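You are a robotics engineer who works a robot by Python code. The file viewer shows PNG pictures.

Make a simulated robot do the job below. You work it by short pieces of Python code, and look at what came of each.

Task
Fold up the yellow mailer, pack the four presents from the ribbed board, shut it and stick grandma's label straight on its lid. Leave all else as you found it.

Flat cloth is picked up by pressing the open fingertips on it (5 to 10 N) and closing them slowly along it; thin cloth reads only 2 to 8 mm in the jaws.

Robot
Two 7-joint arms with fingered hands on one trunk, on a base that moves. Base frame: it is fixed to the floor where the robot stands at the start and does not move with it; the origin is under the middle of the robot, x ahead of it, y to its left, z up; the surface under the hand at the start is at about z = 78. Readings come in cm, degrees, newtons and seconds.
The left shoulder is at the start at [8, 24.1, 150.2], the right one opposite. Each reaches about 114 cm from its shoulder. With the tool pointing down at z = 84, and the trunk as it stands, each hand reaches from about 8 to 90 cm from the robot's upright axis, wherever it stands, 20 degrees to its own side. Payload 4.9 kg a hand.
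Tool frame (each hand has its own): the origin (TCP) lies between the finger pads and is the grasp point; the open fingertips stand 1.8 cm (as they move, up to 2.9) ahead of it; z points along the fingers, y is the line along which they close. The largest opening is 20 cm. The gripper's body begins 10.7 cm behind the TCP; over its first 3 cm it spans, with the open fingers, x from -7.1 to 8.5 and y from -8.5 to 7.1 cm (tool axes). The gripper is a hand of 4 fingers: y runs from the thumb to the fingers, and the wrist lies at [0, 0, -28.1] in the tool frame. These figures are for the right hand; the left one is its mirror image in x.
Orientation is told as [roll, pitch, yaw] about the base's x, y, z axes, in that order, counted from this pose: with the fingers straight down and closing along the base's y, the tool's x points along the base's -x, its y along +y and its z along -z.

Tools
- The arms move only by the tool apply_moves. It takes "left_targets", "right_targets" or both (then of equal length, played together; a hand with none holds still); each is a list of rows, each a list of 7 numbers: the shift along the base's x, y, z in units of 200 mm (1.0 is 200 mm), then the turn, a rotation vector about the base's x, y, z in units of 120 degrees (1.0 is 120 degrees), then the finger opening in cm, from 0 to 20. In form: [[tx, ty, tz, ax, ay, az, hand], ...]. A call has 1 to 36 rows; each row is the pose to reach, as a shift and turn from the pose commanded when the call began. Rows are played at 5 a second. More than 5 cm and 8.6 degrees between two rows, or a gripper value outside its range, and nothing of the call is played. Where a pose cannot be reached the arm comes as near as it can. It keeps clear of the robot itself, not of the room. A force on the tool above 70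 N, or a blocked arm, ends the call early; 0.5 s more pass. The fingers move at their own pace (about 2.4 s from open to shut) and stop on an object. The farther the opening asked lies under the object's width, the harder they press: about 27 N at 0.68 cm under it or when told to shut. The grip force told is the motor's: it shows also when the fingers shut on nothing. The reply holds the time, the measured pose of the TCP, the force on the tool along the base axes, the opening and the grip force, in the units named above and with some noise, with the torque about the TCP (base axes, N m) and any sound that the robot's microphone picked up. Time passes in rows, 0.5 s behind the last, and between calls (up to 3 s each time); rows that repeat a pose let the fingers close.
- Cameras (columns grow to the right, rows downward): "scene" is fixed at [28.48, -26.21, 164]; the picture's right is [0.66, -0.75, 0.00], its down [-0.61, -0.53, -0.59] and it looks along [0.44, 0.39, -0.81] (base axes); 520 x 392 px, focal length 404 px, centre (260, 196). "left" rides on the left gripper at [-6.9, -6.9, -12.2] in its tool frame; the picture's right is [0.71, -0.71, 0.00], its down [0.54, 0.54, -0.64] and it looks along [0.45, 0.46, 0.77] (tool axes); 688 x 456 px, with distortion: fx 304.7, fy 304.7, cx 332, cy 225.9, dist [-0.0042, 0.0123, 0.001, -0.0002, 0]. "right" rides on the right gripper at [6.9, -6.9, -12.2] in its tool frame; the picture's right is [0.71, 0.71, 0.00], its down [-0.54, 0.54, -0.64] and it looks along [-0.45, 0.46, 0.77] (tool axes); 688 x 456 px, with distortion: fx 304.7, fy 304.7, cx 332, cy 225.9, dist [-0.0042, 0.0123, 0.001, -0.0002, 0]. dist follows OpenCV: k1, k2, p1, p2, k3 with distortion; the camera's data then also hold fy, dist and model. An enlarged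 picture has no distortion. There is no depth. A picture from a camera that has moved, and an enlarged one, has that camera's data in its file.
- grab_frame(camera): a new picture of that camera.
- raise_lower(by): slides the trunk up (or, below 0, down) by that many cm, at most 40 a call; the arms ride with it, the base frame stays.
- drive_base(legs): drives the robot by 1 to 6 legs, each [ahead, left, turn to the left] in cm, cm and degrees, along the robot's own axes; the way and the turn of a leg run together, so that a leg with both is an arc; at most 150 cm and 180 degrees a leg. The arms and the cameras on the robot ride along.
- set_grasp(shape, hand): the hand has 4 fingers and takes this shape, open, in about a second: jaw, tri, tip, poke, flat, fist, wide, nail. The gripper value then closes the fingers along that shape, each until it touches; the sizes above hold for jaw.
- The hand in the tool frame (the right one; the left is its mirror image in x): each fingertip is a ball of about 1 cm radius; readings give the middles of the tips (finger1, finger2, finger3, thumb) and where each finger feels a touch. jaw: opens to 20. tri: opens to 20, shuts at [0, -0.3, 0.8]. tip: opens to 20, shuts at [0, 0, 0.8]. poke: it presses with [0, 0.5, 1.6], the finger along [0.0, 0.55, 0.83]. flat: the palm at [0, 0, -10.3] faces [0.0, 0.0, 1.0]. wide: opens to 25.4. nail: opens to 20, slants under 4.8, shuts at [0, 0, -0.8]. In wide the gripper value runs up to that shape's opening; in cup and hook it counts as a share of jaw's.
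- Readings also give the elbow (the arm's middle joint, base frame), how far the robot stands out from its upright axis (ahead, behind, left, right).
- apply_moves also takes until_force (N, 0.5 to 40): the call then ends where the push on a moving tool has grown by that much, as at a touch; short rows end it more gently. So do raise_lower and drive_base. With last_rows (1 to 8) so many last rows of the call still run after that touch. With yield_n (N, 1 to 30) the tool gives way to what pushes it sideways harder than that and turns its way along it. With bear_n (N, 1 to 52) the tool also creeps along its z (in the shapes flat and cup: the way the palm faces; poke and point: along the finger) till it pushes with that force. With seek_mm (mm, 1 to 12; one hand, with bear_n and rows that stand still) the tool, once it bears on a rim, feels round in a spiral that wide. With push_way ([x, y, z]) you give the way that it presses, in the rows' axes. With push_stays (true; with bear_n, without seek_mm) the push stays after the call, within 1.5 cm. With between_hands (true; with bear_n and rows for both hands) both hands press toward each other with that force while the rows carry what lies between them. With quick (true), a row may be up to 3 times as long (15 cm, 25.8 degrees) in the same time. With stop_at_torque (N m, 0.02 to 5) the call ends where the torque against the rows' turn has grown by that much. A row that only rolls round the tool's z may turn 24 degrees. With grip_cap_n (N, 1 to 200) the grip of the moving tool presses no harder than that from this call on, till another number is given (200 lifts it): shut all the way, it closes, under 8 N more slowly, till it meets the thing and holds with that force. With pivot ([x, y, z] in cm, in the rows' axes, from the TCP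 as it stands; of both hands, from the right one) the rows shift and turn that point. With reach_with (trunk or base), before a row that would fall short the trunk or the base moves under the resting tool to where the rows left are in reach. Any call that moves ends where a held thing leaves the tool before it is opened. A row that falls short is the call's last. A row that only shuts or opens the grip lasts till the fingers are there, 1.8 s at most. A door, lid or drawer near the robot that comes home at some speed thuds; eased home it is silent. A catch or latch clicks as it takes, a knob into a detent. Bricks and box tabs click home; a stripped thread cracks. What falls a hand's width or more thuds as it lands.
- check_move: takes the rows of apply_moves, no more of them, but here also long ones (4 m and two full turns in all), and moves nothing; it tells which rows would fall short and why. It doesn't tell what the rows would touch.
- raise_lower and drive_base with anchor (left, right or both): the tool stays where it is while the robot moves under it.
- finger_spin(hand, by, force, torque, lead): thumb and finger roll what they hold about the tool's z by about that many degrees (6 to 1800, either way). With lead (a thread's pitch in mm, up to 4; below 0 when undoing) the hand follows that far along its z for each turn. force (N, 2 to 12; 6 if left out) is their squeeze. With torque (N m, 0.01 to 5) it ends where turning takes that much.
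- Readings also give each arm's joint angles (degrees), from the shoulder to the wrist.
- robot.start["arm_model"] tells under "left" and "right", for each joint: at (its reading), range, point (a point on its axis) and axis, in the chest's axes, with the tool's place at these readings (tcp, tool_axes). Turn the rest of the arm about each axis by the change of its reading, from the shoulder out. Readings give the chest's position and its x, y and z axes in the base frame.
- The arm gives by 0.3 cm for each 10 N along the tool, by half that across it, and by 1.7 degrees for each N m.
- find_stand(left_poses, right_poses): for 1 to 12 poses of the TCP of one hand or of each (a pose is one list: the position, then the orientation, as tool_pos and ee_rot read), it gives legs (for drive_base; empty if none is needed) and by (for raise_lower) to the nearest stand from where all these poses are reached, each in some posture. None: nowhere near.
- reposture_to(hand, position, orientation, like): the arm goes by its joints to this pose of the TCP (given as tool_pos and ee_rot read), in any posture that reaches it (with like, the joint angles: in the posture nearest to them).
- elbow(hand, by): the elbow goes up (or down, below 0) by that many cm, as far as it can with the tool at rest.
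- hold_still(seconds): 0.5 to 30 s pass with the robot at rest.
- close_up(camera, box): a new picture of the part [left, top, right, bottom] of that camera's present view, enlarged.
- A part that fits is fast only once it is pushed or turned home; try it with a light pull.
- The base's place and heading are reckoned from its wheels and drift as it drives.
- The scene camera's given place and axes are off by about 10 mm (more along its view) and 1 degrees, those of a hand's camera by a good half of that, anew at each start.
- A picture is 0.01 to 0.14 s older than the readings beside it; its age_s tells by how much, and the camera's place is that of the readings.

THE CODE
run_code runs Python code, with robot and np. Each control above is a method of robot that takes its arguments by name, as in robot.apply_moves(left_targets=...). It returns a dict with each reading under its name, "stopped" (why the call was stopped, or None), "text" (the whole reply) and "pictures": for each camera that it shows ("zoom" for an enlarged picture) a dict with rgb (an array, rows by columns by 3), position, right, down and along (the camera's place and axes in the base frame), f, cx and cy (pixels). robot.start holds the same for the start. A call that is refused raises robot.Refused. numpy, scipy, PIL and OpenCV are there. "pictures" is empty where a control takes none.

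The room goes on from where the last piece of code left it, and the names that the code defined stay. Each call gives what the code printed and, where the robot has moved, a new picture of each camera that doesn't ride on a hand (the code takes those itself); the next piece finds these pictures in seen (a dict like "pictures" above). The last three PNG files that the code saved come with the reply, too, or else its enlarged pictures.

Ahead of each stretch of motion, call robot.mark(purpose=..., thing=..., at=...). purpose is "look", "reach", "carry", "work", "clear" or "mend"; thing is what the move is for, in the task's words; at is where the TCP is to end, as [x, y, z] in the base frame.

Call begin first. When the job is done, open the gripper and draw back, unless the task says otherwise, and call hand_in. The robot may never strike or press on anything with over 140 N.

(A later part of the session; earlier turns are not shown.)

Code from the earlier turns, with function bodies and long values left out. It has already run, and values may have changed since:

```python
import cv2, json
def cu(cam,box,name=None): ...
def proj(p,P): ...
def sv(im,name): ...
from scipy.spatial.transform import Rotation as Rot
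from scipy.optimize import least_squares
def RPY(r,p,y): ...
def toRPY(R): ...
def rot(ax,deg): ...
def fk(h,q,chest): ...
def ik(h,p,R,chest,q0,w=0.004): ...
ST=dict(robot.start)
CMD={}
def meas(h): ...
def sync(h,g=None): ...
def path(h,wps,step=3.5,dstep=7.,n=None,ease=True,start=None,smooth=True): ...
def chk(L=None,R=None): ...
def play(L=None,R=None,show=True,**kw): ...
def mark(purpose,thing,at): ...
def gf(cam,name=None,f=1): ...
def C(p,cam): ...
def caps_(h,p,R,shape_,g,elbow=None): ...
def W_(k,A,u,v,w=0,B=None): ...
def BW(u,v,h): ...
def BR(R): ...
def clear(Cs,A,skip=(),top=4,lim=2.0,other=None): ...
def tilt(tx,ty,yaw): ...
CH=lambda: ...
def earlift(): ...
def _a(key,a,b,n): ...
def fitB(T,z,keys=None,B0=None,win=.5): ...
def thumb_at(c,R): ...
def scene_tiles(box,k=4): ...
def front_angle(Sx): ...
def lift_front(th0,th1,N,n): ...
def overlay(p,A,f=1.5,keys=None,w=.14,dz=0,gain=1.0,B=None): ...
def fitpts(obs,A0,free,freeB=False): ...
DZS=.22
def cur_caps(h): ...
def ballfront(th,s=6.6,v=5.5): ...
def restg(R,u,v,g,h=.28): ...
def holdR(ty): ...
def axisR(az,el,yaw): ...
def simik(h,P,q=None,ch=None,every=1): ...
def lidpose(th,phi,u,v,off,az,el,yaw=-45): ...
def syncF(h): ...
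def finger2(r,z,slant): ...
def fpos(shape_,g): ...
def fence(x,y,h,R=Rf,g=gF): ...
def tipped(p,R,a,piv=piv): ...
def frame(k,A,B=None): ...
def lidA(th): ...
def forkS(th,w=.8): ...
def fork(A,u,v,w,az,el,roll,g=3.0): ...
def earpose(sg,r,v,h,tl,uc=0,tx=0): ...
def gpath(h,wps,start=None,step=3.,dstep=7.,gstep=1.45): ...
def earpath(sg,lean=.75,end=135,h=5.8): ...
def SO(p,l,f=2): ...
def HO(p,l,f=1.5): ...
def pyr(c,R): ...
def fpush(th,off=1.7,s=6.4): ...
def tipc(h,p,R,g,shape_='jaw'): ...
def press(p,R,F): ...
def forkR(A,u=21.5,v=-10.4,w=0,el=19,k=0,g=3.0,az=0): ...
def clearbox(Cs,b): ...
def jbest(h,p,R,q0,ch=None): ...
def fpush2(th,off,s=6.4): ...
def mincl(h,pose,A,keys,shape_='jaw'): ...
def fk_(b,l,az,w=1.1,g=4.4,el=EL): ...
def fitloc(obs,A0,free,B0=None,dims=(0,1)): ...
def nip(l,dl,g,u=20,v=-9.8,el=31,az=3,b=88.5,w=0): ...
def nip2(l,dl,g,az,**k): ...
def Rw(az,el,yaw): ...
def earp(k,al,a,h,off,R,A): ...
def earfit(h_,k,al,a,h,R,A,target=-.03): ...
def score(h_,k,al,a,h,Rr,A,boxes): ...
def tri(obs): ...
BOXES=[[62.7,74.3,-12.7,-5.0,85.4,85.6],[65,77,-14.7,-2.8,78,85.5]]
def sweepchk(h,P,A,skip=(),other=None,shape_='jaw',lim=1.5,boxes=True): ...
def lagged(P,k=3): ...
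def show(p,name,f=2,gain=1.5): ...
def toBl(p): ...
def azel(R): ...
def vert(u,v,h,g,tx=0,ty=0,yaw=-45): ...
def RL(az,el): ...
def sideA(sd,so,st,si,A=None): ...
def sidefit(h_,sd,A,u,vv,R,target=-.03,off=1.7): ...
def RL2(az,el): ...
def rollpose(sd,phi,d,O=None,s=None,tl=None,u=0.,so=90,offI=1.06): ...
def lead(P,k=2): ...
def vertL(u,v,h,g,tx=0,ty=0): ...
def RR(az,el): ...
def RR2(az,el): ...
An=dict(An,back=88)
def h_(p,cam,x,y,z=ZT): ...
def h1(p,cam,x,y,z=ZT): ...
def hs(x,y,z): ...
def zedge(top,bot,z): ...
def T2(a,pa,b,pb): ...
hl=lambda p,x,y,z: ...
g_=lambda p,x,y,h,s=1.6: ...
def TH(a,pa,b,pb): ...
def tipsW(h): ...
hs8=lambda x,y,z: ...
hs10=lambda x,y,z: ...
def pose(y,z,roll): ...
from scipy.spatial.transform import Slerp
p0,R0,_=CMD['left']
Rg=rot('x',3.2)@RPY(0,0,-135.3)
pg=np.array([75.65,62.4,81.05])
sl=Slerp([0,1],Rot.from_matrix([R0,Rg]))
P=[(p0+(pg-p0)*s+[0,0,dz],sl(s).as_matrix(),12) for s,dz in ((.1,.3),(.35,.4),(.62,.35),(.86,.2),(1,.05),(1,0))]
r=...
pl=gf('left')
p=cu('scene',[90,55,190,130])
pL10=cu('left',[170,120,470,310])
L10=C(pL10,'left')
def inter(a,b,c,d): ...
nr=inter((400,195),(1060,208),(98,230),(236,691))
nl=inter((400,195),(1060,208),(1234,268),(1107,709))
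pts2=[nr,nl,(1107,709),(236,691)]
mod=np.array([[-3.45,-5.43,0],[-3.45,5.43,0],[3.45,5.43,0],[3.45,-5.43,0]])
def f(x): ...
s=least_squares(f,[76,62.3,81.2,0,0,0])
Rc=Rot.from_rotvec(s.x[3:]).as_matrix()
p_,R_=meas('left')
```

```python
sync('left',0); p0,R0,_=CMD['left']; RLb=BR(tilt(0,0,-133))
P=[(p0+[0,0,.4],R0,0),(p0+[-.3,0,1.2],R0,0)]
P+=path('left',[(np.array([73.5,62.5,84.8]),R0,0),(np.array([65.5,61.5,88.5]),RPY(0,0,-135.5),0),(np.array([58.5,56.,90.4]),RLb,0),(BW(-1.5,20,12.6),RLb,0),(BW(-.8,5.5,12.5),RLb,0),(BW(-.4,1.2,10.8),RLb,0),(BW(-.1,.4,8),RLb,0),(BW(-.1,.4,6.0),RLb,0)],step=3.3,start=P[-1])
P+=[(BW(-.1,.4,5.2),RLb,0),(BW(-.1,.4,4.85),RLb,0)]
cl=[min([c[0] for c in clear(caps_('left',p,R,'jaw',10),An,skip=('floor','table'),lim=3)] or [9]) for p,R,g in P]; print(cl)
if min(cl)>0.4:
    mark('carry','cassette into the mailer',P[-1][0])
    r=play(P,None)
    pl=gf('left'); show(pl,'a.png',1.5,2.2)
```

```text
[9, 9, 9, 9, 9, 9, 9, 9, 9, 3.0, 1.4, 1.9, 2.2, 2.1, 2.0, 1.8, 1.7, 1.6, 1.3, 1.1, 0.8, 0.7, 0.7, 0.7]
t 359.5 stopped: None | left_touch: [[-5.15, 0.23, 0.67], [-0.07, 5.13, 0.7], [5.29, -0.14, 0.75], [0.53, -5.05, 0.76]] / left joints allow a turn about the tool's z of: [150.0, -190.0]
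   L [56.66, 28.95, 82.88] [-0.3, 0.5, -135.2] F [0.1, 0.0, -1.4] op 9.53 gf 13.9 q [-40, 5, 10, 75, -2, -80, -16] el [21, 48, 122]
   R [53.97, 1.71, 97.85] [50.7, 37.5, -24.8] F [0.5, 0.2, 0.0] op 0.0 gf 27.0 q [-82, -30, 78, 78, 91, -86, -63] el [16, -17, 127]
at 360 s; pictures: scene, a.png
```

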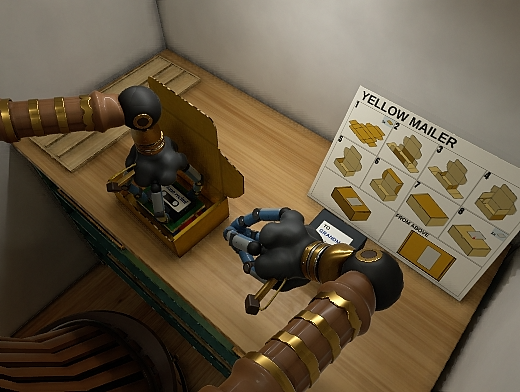

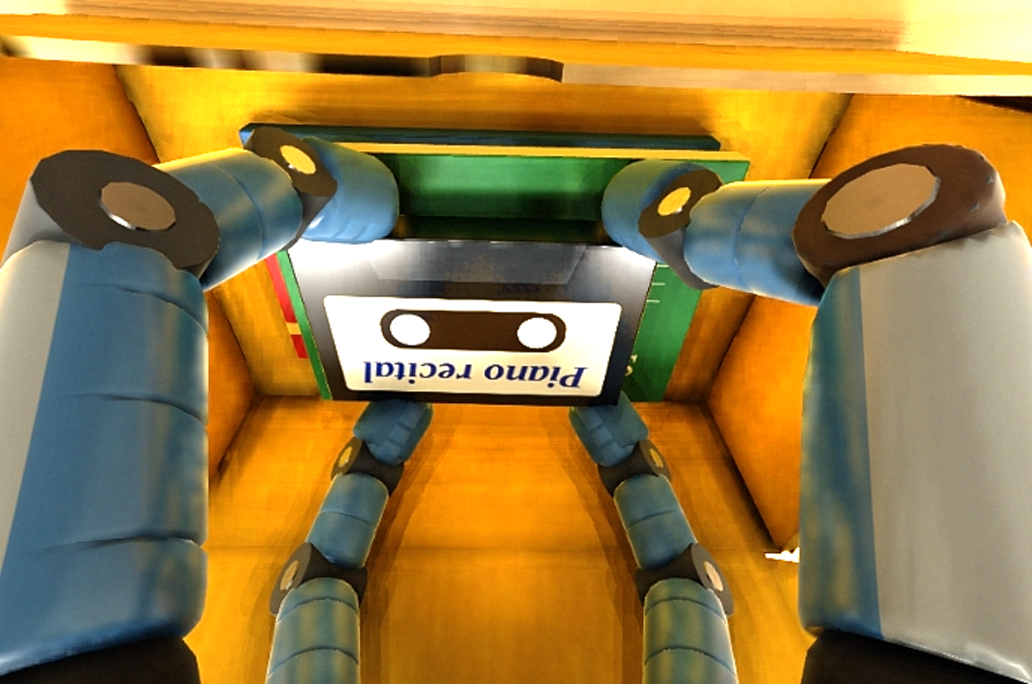

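```python
def Rfl(h,ty=55): return BR(tilt(0,(1 if h=='left' else -1)*ty,-135 if h=='left' else -45))
def tipsT(g):
    f=fpos('jaw',g)[0][3]; return np.array([[f[0],0,f[1]],[0,f[0],f[1]],[-f[0],0,f[1]],[0,-f[0],f[1]]])
def upper(R,g):
    T=tipsT(g)@R.T; i=np.argsort(-T[:,2])[:2]; U=T[i]; return U[np.argsort(U[:,0])]   # front, back
def groove(h,u,av,hh,R=None):
    R=Rfl(h) if R is None else R; sg=1 if h=='left' else -1
    return (BW(u,sg*av,hh)-upper(R,0).mean(0),R,0)
sync('left',0); sync('right',0); p0,R0,_=CMD['left']
PL=[(p0+[0,0,-.03],R0,11.6)]*4+path('left',[(BW(-.2,.5,8),R0,11.4),(BW(-.8,3.5,12.2),BR(tilt(0,6,-135)),7),(BW(-1.8,13,15),BR(tilt(0,26,-135)),1),(BW(0.5,19.6,17.3),Rfl('left',46),0),(BW(4.6,20.9,17.6),Rfl('left',53),0),groove('left',8.2,20.6,18)],start=(p0,R0,11.6),step=3.5)
PR=[tuple(CMD['right'])]*(len(PL)-9)+path('right',[groove('right',8.2,20.6,18)],n=9)
sweepchk('left',PL[3:],An,skip=('floor','table'),lim=2.5); sweepchk('right',PR[-9:],An,skip=('floor','table'),lim=2.5)
o=simik('left',PL,every=4); o=simik('right',PR,every=6)
```

```text
0 [56.7 29.  82.8] [  -0.    0. -135.] 11.6 [(0.5, 'p1', 'lid'), (0.6, 'm1', 'lid'), (0.9, 'p2', 'lid')] 
   1 [56.6 29.  85.3] [  -0.    1. -135.] 11.5 [(0.6, 'p1', 'lid'), (0.7, 'm1', 'lid'), (1.1, 'p2', 'lid')] 
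   2 [56.6 29.2 87.1] [   1.   -0. -136.] 10.5 [(0.9, 'p1', 'lid'), (1.0, 'm1', 'lid'), (1.3, 'p2', 'lid')] 
   3 [56.4 30.1 88.7] [   2.   -2. -136.] 9.1 [(1.4, 'p1', 'lid'), (1.6, 'm1', 'lid'), (1.6, 'p2', 'lid')] 
   4 [56.2 31.6 90. ] [   4.   -4. -137.] 7.5 [(2.1, 'p1', 'lid'), (2.1, 'p2', 'lid'), (2.2, 'm1', 'lid')] 
   5 [56.  33.6 91. ] [   7.   -7. -138.] 5.7 [] 
   6 [55.7 36.7 91.9] [  12.  -12. -138.] 3.9 [] 
   7 [55.6 40.1 92.7] [  17.  -16. -140.] 2.0 [] 
   8 [55.6 42.8 93.5] [  22.  -20. -141.] 0.8 [] 
   9 [56.2 45.2 94.4] [  27.  -24. -143.] 0.5 [] 
   10 [57.2 47.1 95.1] [  32.  -28. -146.] 0.2 [] 
   11 [58.5 48.3 95.4] [  37.  -31. -148.] 0.0 [] 
   12 [61.2 49.  95.6] [  42.  -34. -150.] 0.0 [] 
   13 [63.6 49.5 95.8] [  44.  -35. -152.] 0.0 [(1.4, 'd1', 'dL'), (2.1, 'd2', 'dL'), (2.3, 'm1', 'dL')] 
   14 [65.9 49.9 96. ] [  45.  -35. -152.] 0.0 [(1.4, 'd0', 'dL'), (1.4, 'd1', 'dL'), (2.2, 'd2', 'dL')] 
   0 [54.9  2.1 97.7] [ 50.  37. -25.] 0.0 [] 
   1 [55.9  2.6 97.5] [ 50.  37. -26.] 0.0 [] 
   2 [57.1  3.2 97.3] [ 49.  37. -27.] 0.0 [] 
   3 [58.4  3.8 97. ] [ 48.  37. -28.] 0.0 [] 
   4 [59.7  4.4 96.8] [ 48.  36. -29.] 0.0 [] 
   5 [61.   5.  96.6] [ 47.  36. -30.] 0.0 [] 
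   6 [62.2  5.5 96.4] [ 46.  36. -31.] 0.0 [] 
   7 [63.2  6.  96.2] [ 46.  36. -31.] 0.0 [(1.8, 'd1', 'dR'), (2.3, 'd0', 'dR')] 
   8 [64.1  6.5 96. ] [ 45.  35. -32.] 0.0 [(1.4, 'd1', 'dR'), (1.5, 'd0', 'dR'), (2.2, 'd2', 'dR')] 
   0 [56.7 29.  82.8] [-39   5  11  74  -1 -80 -16] 0.0 [ 22.  48. 122.]
   4 [56.6 29.  85.3] [-40   5  11  79  -1 -83 -16] 0.0 [ 21.  48. 122.]
   8 [56.  33.6 91. ] [-35  -2  15  94  11 -88 -28] 0.0 [ 17.  52. 122.]
   12 [56.2 45.2 94.4] [-21  -4  31  92  37 -97 -55] 0.0 [ 16.  54. 122.]
   16 [63.6 49.5 95.8] [  -7   15   38   67   37 -107  -73] 0.0 [ 29.  53. 124.]
   17 [65.9 49.9 96. ] [  -4   19   38   62   35 -107  -75] 0.0 [ 32.  54. 125.]
   0 [54.   1.7 97.8] [-84 -30  79  76  91 -86 -63] 0.0 [ 16. -18. 127.]
   6 [54.   1.7 97.8] [-84 -30  79  76  91 -86 -63] 0.0 [ 16. -18. 127.]
   12 [58.4  3.8 97. ] [-93 -30  84  73  90 -82 -60] 0.0 [ 20. -17. 127.]
   17 [64.1  6.5 96. ] [-106  -31   91   68   90  -75  -57] 0.0 [ 25. -17. 128.]
at 360 s; pictures: none, as the robot has not moved
```

```python
def ballpose(h,xp,yp,hh,g,which=0,uc=8.3,R=None):
    R=Rfl(h) if R is None else R; sg=1 if h=='left' else -1
    return (BW(uc-yp,sg*(11.2+xp),hh)-upper(R,g)[which],R,g)
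seq=[groove('right',8.2,20.6,18),groove('right',8.2,18.8,18),groove('right',4,17,18),groove('right',1.5,13,18),ballpose('right',5.5,3.8,18,9.3),ballpose('right',1,5.6,18,9.3),ballpose('right',-3,3.9,18,5)]
P=path('right',seq,step=3.5); print(len(P))
print(chk(None,P)['text']); o=simik('right',P,every=3)
```

```text
18
check: every row is in reach
right fingertips at the last pose, as now bent (base frame): [[62.7, 19.1, 94.6], [64.0, 19.1, 94.6], [64.0, 18.3, 93.5], [62.7, 18.3, 93.6]]
every row is in reach
right fingertips at the last pose, as now bent (base frame): [[62.7, 19.1, 94.6], [64.0, 19.1, 94.6], [64.0, 18.3, 93.5], [62.7, 18.3, 93.6]]
   0 [57.4  2.  97.2] [-92 -31  84  72  92 -83 -63] 0.0 [ 20. -18. 128.]
   3 [63.8  5.5 96. ] [-106  -32   90   67   92  -76  -58] 0.0 [ 25. -17. 129.]
   6 [59.3 11.2 96. ] [-92 -28  77  79  86 -73 -52] 0.0 [ 20. -16. 126.]
   9 [60.1 12.3 95.1] [-96 -28  79  77  86 -71 -52] 0.0 [ 21. -15. 126.]
   12 [64.5  8.4 93.4] [-107  -30   90   66   90  -72  -58] 0.7 [ 25. -15. 128.]
   15 [62.9 15.1 93.6] [-106  -26   87   71   85  -70  -53] 0.0 [ 24. -13. 126.]
   17 [63.3 17.9 94.6] [-107  -23   90   73   81  -71  -50] 0.1 [ 24. -11. 125.]
at 360 s; pictures: scene
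```

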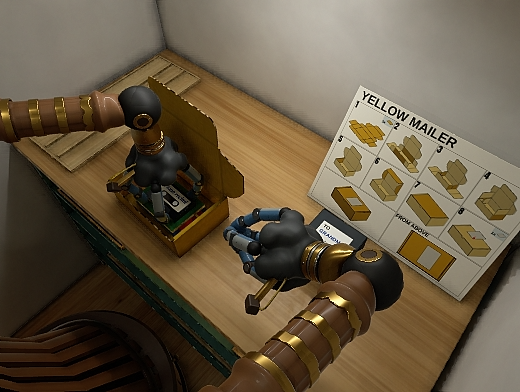

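```python
q0=np.array(ST['right_joint angles'],float); tgt=groove('right',8.2,21.5,18)
for qs in ([46,18,-30,65,61,-100,-65],[60,30,-55,65,80,-85,-60],[20,15,0,65,55,-105,-70],[75,32,-75,65,90,-78,-58]):
    q1,e=ik('right',tgt[0],tgt[1],CH(),np.array(qs,float)); print('goal',q1.round(),round(e,2),fk('right',q1,CH())[2][3].round())
    for s in (.2,.4,.6,.8):
        p,R,pts=fk('right',q0+(q1-q0)*s,CH()); c=clear(caps_('right',p,R,'jaw',0),An,lim=6,top=1); print('    ',s,p.round(1),toRPY(R).round() if hasattr(toRPY(R),'round') else toRPY(R),c,min(clearbox(caps_('right',p,R,'jaw',0),b_) for b_ in BOXES))
```

```text
goal [ 47.  13. -30.  68.  59. -97. -63.] 0.0 [ 26.  -4. 124.]
     0.2 [43.6 10.1 91.6] [ 53.  48. -27.] [] (15.2, 'k2')
     0.4 [43.7 20.4 91.3] [ 61.  52. -22.] [(2.4, 'm2', 'soR')] (17.1, 'wrist')
     0.6 [51.1 24.5 93.9] [ 64.  48. -19.] [(4.2, 'p2', 'siR')] (14.2, 'wrist')
     0.8 [59.9 19.4 96.1] [ 59.  42. -23.] [(-0.5, 'p2', 'dR')] (13.0, 'k2')
goal [ 67.  19. -61.  68.  71. -90. -60.] 0.0 [ 25.  -9. 125.]
     0.2 [43.  14.3 92. ] [ 58.  51. -24.] [(5.7, 'd2', 'front')] (16.5, 'k2')
     0.4 [45.7 27.3 94.3] [ 71.  53. -15.] [(3.8, 'p2', 'front')] (16.5, 'wrist')
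     0.6 [55.8 30.7 98.9] [ 74.  47. -12.] [(3.2, 'k1', 'tuck')] (15.7, 'wrist')
     0.8 [ 64.4  22.6 100.2] [ 64.  40. -19.] [(-1.0, 'd1', 'lid')] (17.4, 'k2')
goal [  23.   12.    2.   68.   50. -102.  -67.] 0.0 [ 27.  -1. 124.]
     0.2 [45.3  7.3 92. ] [ 51.  45. -28.] [] (14.0, 'k2')
     0.4 [44.4 15.  90.4] [ 55.  49. -26.] [(3.4, 'd2', 'front')] (15.0, 'k2')
     0.6 [49.6 18.9 91.5] [ 57.  47. -24.] [(2.9, 'm2', 'soR')] (13.2, 'k2')
     0.8 [57.6 16.  93.8] [ 54.  42. -26.] [(1.8, 'p1', 'dR')] (10.5, 'k2')
goal [ 74.  28. -83.  68.  85. -80. -58.] 0.0 [ 25. -15. 127.]
     0.2 [43.9 18.8 93.2] [ 64.  52. -20.] [(4.5, 'm2', 'soR')] (17.4, 'k2')
     0.4 [49.5 33.9 98.8] [81. 52. -7.] [] (17.4, 'wrist')
     0.6 [ 61.2  36.3 105.4] [82. 43. -6.] [(-1.9, 'k2', 'tuck')] (19.8, 'wrist')
     0.8 [ 68.8  25.6 105. ] [ 68.  37. -16.] [(-1.2, 'm0', 'tuck')] (22.1, 'k3')
at 360 s; pictures: none, as the robot has not moved
```

```python
print(chk(PL,PR)['stopped'])
mark('reach','yellow mailer dust flaps, after letting go of the cassette',PL[-1][0])
r=play(PL,PR,grip_cap_n=200)
pl=gf('left'); show(pl,'a.png',2,1.8); pr=gf('right'); show(pr,'b.png',2,1.8); pS12=cu('scene',[80,60,290,270]); S12=C(pS12,'scene'); sv(overlay(S12,An,2,dz=DZS,gain=1.6,w=0,keys=['lid','dL','dR','tuck','front','soR']),'c.png')
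```

```text
check: every row is in reach
left fingertips at the last pose, as now bent (base frame): [[61.6, 47.3, 98.7], [70.0, 47.0, 98.7], [70.3, 51.2, 92.5], [62.0, 51.6, 92.3]]
right fingertips at the last pose, as now bent (base frame): [[63.6, 7.7, 96.1], [64.8, 7.6, 96.1], [64.9, 6.9, 95.0], [63.5, 6.9, 95.1]]
None
t 365.1 stopped: None | left joints allow a turn about the tool's z of: [100.0, -290.0] / right joints allow a turn about the tool's z of: [230.0, -110.0]
   L [65.92, 49.66, 96.06] [45.5, -35.5, -152.5] F [-0.1, 0.1, 0.4] op 0.0 gf 26.6 q [-9, 18, 43, 64, 34, -108, -75] el [32, 54, 125]
   R [64.28, 6.32, 95.97] [45.3, 35.2, -32.0] F [0.1, 0.2, -0.4] op 0.0 gf 27.3 q [-103, -31, 90, 70, 89, -76, -57] el [24, -16, 128]
at 365 s; pictures: scene, a.png, b.png, c.png
```

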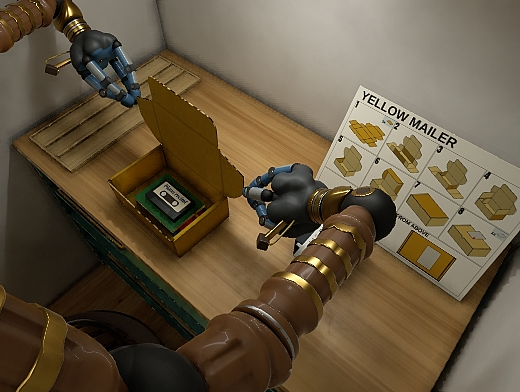

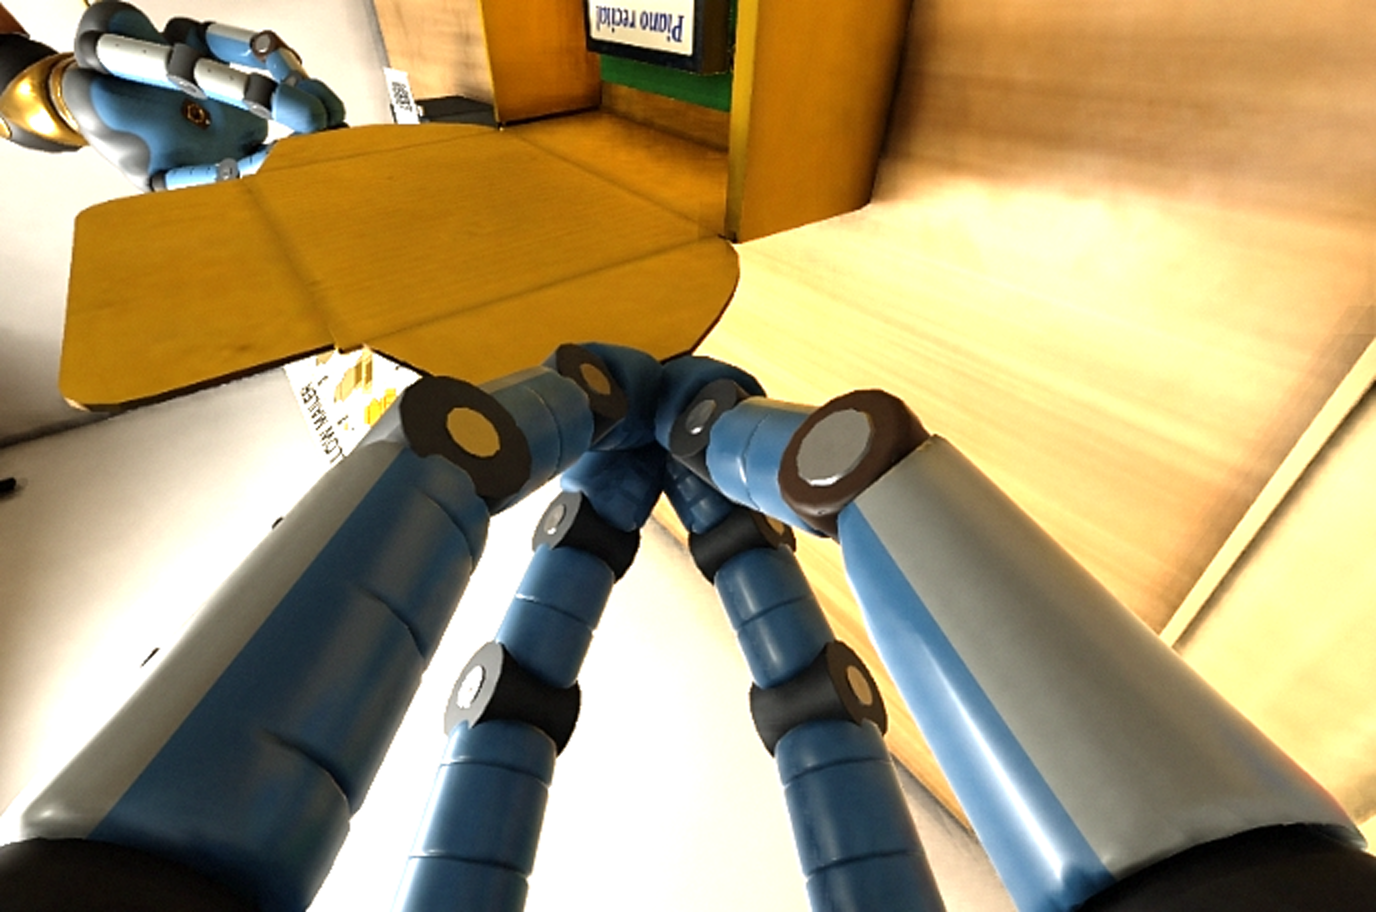

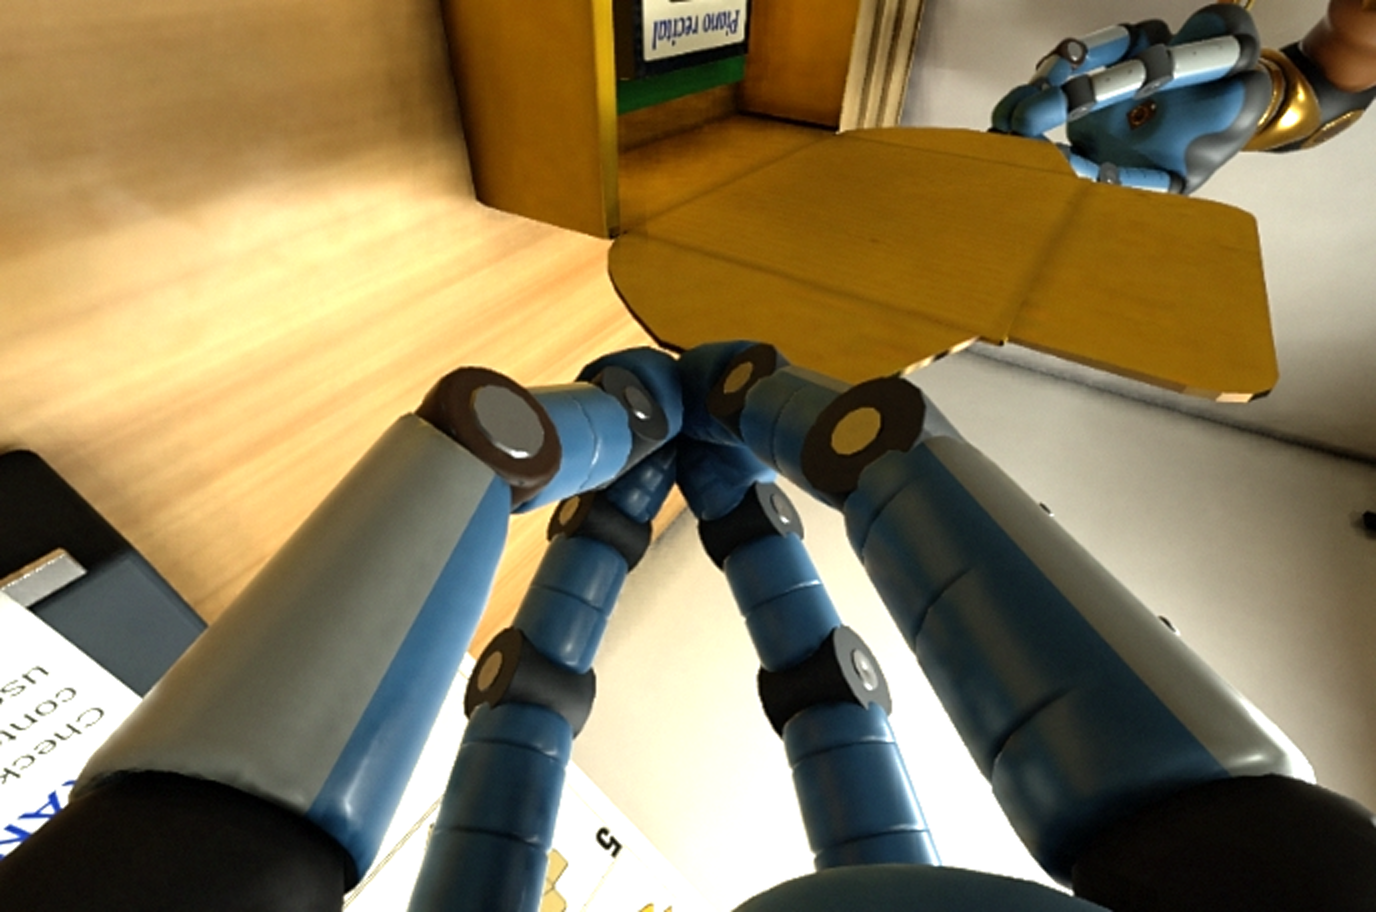

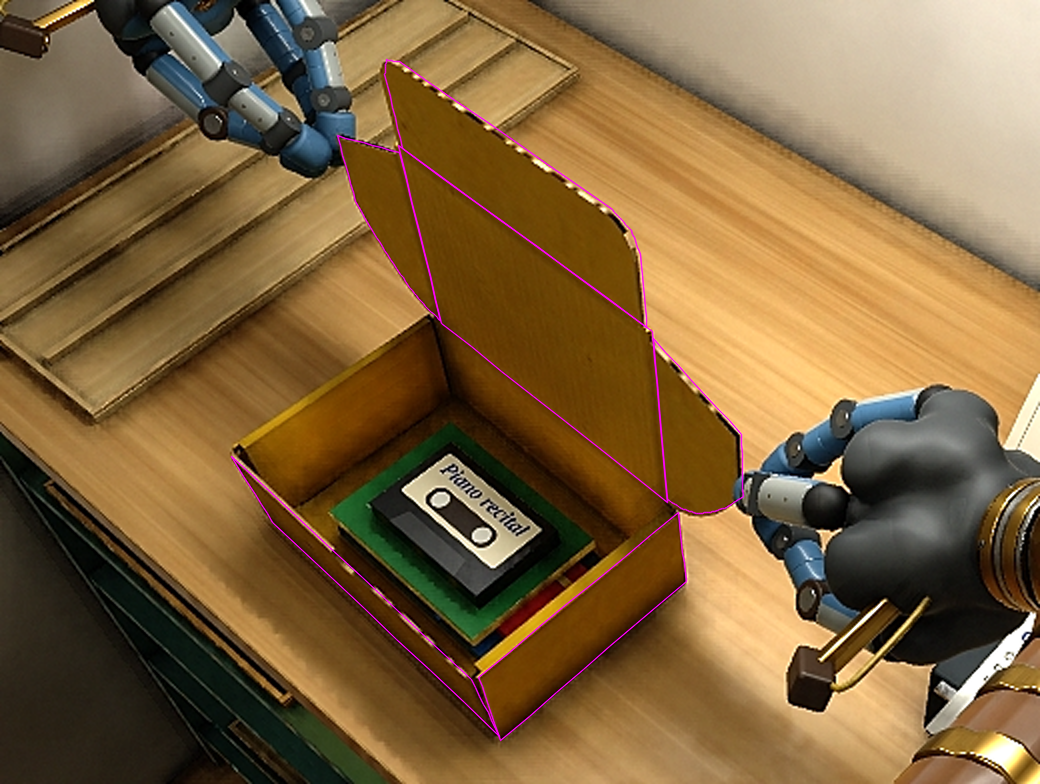

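```python
def marktips(im,P_,h,f=2,dz=0,rad=.92):
    for t in tipsW(h):
        uv=proj(P_,t[None]+[0,0,dz])[0]*f+(f-1)/2; d=(t-P_['position'])@np.array(P_['along'])
        if d>1: cv2.circle(im,tuple(uv.astype(int)),int(P_['f']*f*rad/d),(0,255,255),1)
    return im
pa=cu('left',[20,20,400,260]); La=C(pa,'left'); pb=cu('right',[270,20,650,260]); Ra=C(pb,'right')
im=overlay(La,An,2,gain=1.8,w=.14,keys=['lid','dL','dR','tuck','soL','back']); sv(marktips(marktips(im,La,'left'),La,'right'),'a.png')
im=overlay(Ra,An,2,gain=1.8,w=.14,keys=['lid','dL','dR','tuck','soR','back']); sv(marktips(marktips(im,Ra,'left'),Ra,'right'),'b.png')
for h in ('left','right'): print(h,np.array([toBl(t) for t in tipsW(h)]).round(2).tolist())
print(toBl(W_('dL',An,25.5,18.1,0)),toBl(W_('dR',An,25.5,-18.1,0)))
```

```text
left [[7.52, 20.32, 18.19], [8.99, 20.33, 18.02], [9.11, 21.05, 16.97], [7.66, 21.0, 17.08]]
right [[7.73, -20.76, 17.94], [9.06, -20.78, 17.85], [9.11, -21.52, 16.87], [7.67, -21.57, 16.94]]
[ 8.23151344 18.09579671 17.73888925] [  8.35183896 -18.0989491   17.73510787]
at 365 s; pictures: a.png, b.png
```

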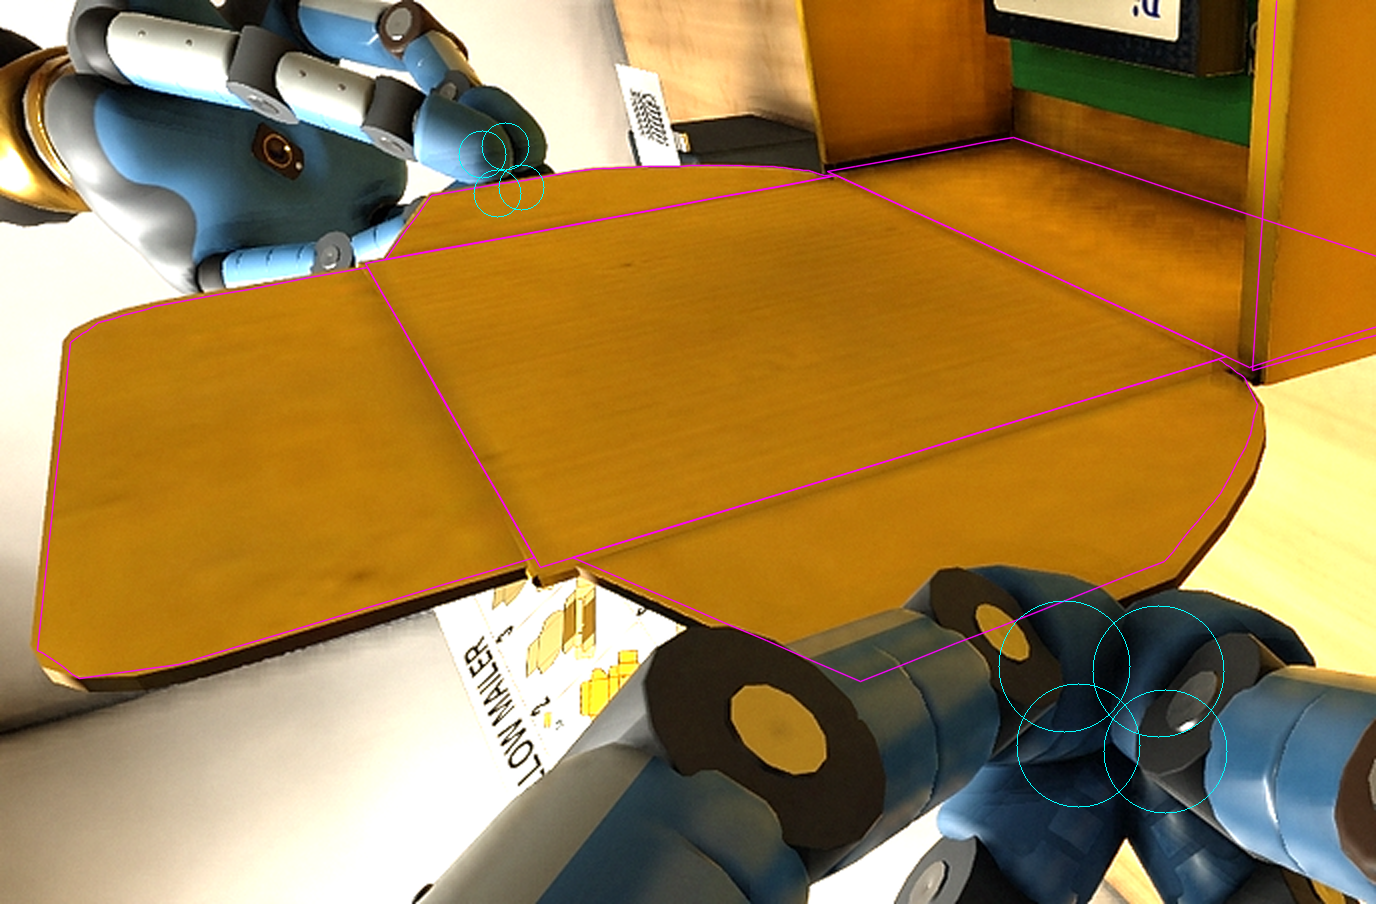

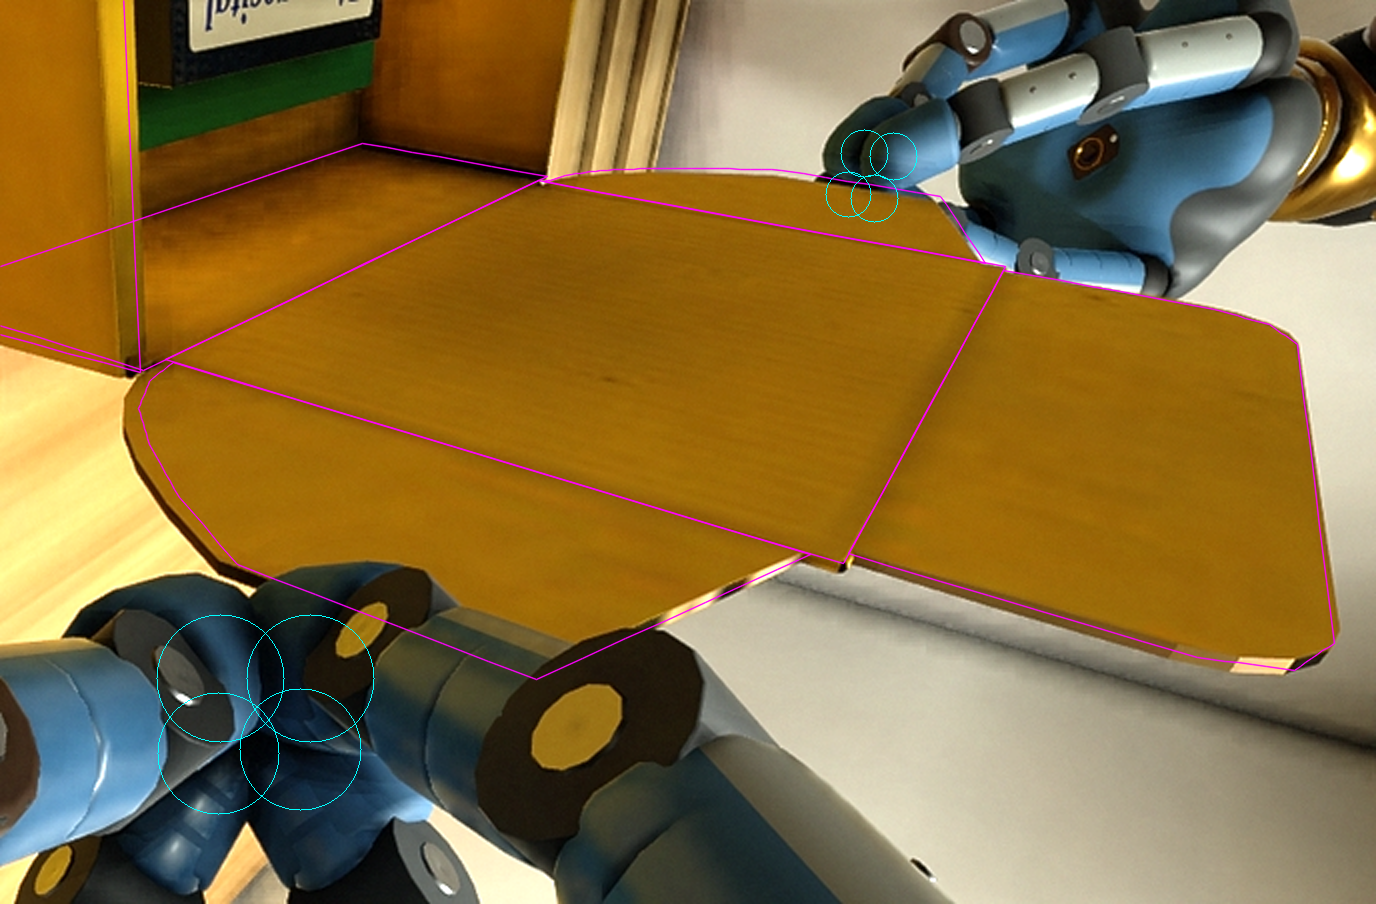

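```python
sync('left',0); sync('right',0)
def grv(h):
    T=np.array([toBl(t) for t in tipsW(h)]); U=T[np.argsort(-T[:,2])[:2]]; return U.mean(0)
def shiftB(h,du,dv,dh=0,base=None,g=None):
    p,R,g0=CMD[h] if base is None else base; return (p+BW(du,dv,dh)-BW(0,0,0),R,g0 if g is None else g)
gl,gr=grv('left'),grv('right'); print(gl,gr)
PL=[];PR=[]
for av in (19.9,19.5,19.25,19.05,18.9,18.75,18.6,18.45):
    PL.append(shiftB('left',8.28-gl[0],av-gl[1])); PR.append(shiftB('right',8.28-gr[0],-av-gr[1]))
mark('work','yellow mailer: fold the dust flaps in',PL[-1][0])
r=play(PL,PR,until_force=2.2)
print(grv('left').round(2),grv('right').round(2))
pa=cu('left',[20,20,400,260]); La=C(pa,'left'); pb=cu('right',[270,20,650,260]); Ra=C(pb,'right')
sv(overlay(La,An,1.5,gain=1.8,w=.14,keys=['lid','dL','dR','tuck','soL','back']),'a.png'); sv(overlay(Ra,An,1.5,gain=1.8,w=.14,keys=['lid','dL','dR','tuck','soR','back']),'b.png')
```

```text
[ 8.25117948 20.32189746 18.10234241] [  8.39348319 -20.76982856  17.89642193]
t 366.9 stopped: stopped in row 6 (right hand): the force on the tool changed by as much as was asked; the commanded pose now lies on the row's line, as far along as the tool got | left joints allow a turn about the tool's z of: [100.0, -290.0] / right joints allow a turn about the tool's z of: [220.0, -110.0] / stopped in row 6 (right hand): the force on the tool changed by as much as was asked; the commanded pose now lies on the row's line, as far along as the tool got
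   L [65.83, 48.58, 96.19] [45.5, -35.4, -152.5] F [-0.4, -1.1, 1.1] op 0.0 gf 26.4 q [-10, 18, 42, 65, 36, -108, -74] el [31, 53, 125]
   R [64.22, 8.11, 95.99] [45.3, 35.2, -32.0] F [0.7, -0.4, -0.4] op 0.0 gf 26.9 q [-103, -30, 89, 72, 88, -75, -55] el [24, -16, 127]
[ 8.2  19.24 18.23] [  8.23 -18.99  17.91]
at 367 s; pictures: scene, a.png, b.png
```

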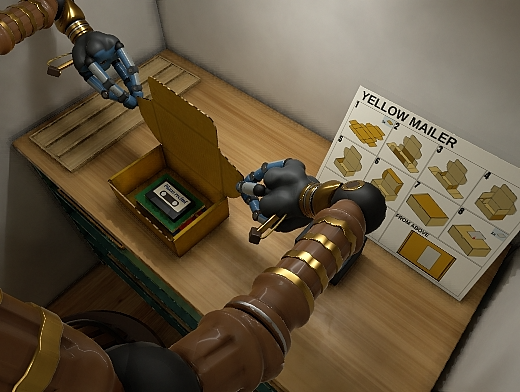

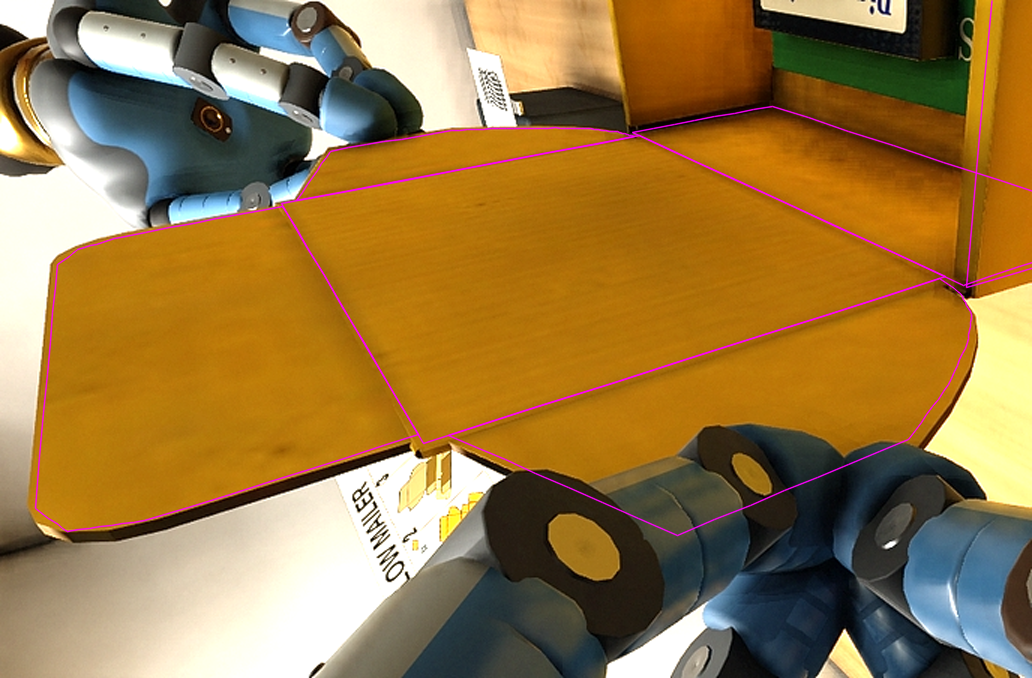

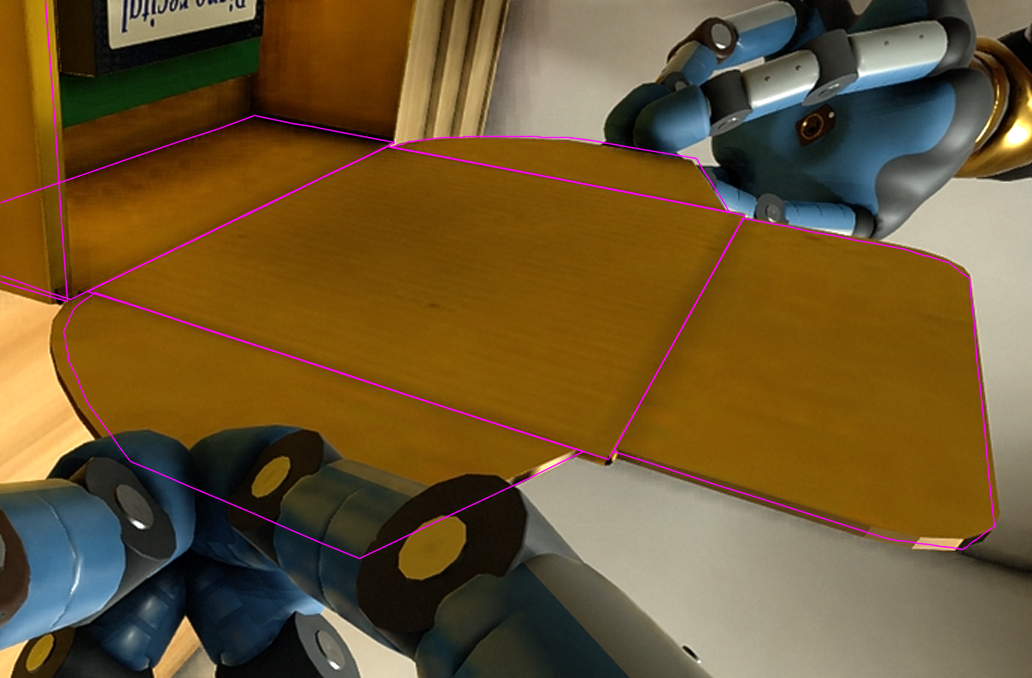

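```python
sync('left',0); sync('right',0); B0={h:tuple(CMD[h]) for h in CMD}; G0={h:grv(h) for h in CMD}
def arc1(fw,inw): return shiftB('left',-fw,-inw,base=B0['left']),shiftB('right',-fw,inw,base=B0['right'])
steps=[(.1,.12),(.5,.17),(1.1,.23),(1.8,.33),(2.5,.5),(3.3,.8)]
PL,PR=zip(*[arc1(*s) for s in steps])
r=play(list(PL),list(PR))
def look2(A=None,f=1.5):
    global La,Ra,Sa
    A=An if A is None else A
    La=C(cu('left',[20,0,400,260]),'left'); Ra=C(cu('right',[270,0,650,260]),'right'); Sa=C(cu('scene',[80,60,290,270]),'scene')
    sv(overlay(La,A,f,gain=1.8,w=.14,keys=['lid','dL','dR','tuck','soL']),'a.png'); sv(overlay(Ra,A,f,gain=1.8,w=.14,keys=['lid','dL','dR','tuck','soR']),'b.png'); sv(overlay(Sa,A,2,dz=DZS,gain=1.6,w=0,keys=['lid','dL','dR','tuck','front','soR']),'c.png')
look2(dict(An,dL=25,dR=25))
```

```text
t 368.6 stopped: None | left joints allow a turn about the tool's z of: [100.0, -290.0] / right joints allow a turn about the tool's z of: [230.0, -110.0]
   L [62.49, 48.14, 96.15] [45.4, -35.3, -152.1] F [-0.1, 5.8, 0.6] op 0.0 gf 27.2 q [-14, 12, 43, 72, 40, -108, -71] el [27, 53, 123]
   R [60.98, 9.0, 95.98] [45.3, 35.3, -32.2] F [-0.5, -5.4, 1.4] op 0.0 gf 27.1 q [-93, -28, 83, 77, 85, -76, -54] el [21, -15, 126]
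at 369 s; pictures: scene, a.png, b.png, c.png
```

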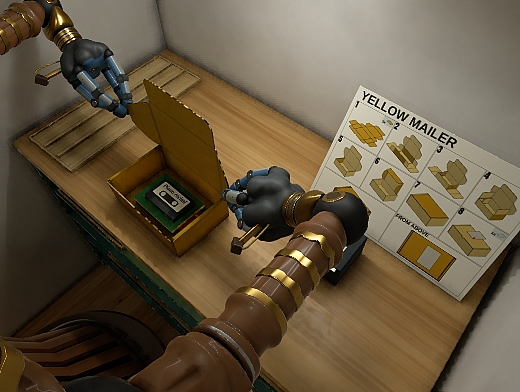

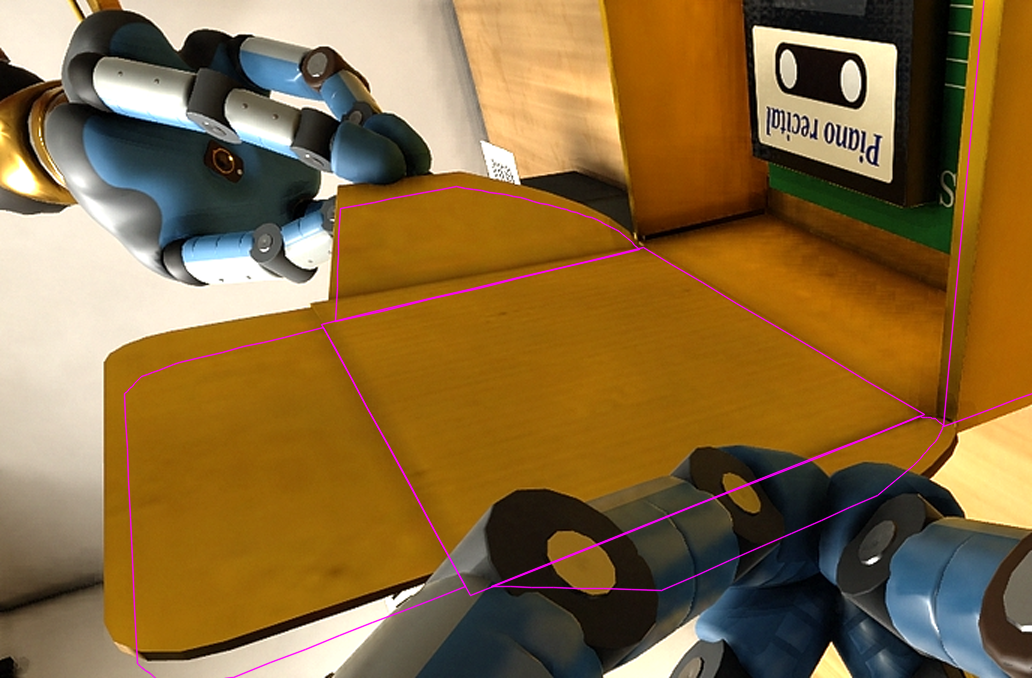

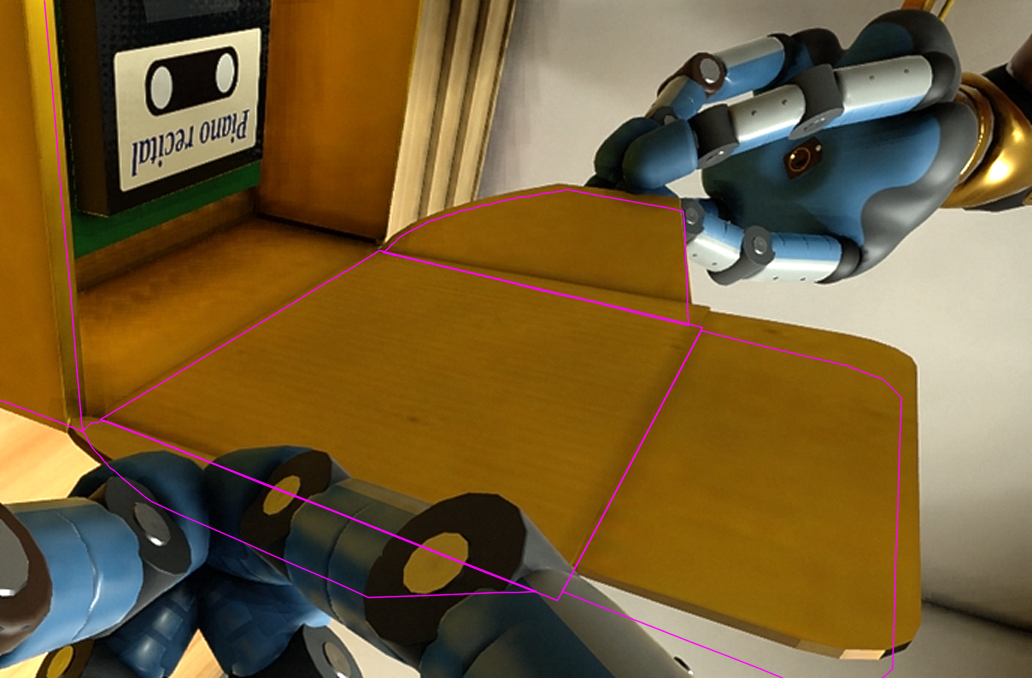

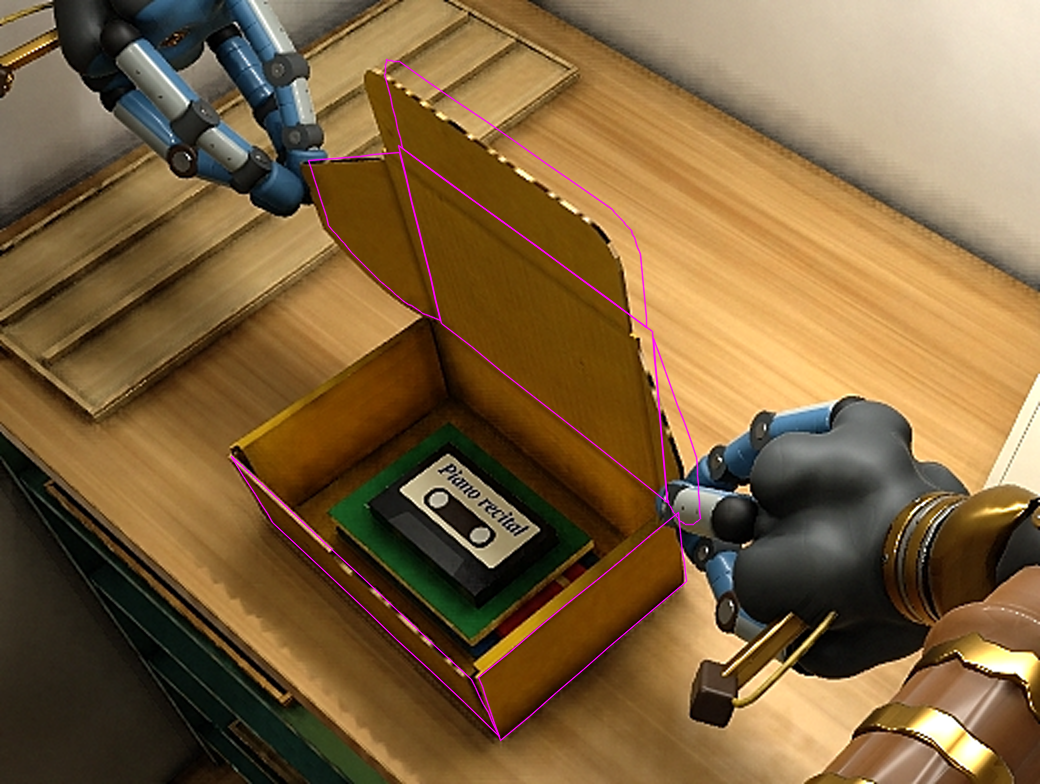

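```python
steps=[(3.85,1.1),(4.35,1.45),(4.85,1.8),(5.3,2.2),(5.95,3.17),(6.5,4.17),(6.9,5.2),(7.05,5.9),(7.1,6.4)]
PL,PR=zip(*[arc1(*s) for s in steps])
r=play(list(PL),list(PR))
print(grv('left').round(2),grv('right').round(2))
look2(dict(An,dL=85,dR=85,lid=2))
```

```text
t 370.8 stopped: None | left joints allow a turn about the tool's z of: [110.0, -230.0] / right joints allow a turn about the tool's z of: [230.0, -120.0]
   L [58.51, 42.4, 96.22] [45.5, -35.5, -152.4] F [0.0, 1.2, 1.2] op 0.0 gf 27.4 q [-22, 3, 39, 80, 50, -101, -63] el [21, 54, 122]
   R [57.3, 14.63, 96.12] [45.4, 35.3, -32.0] F [-0.5, -1.2, 0.6] op 0.0 gf 26.4 q [-82, -24, 70, 85, 80, -74, -50] el [17, -12, 125]
[ 1.12 12.82 18.23] [  1.05 -12.74  18.04]
at 371 s; pictures: scene, a.png, b.png, c.png
```

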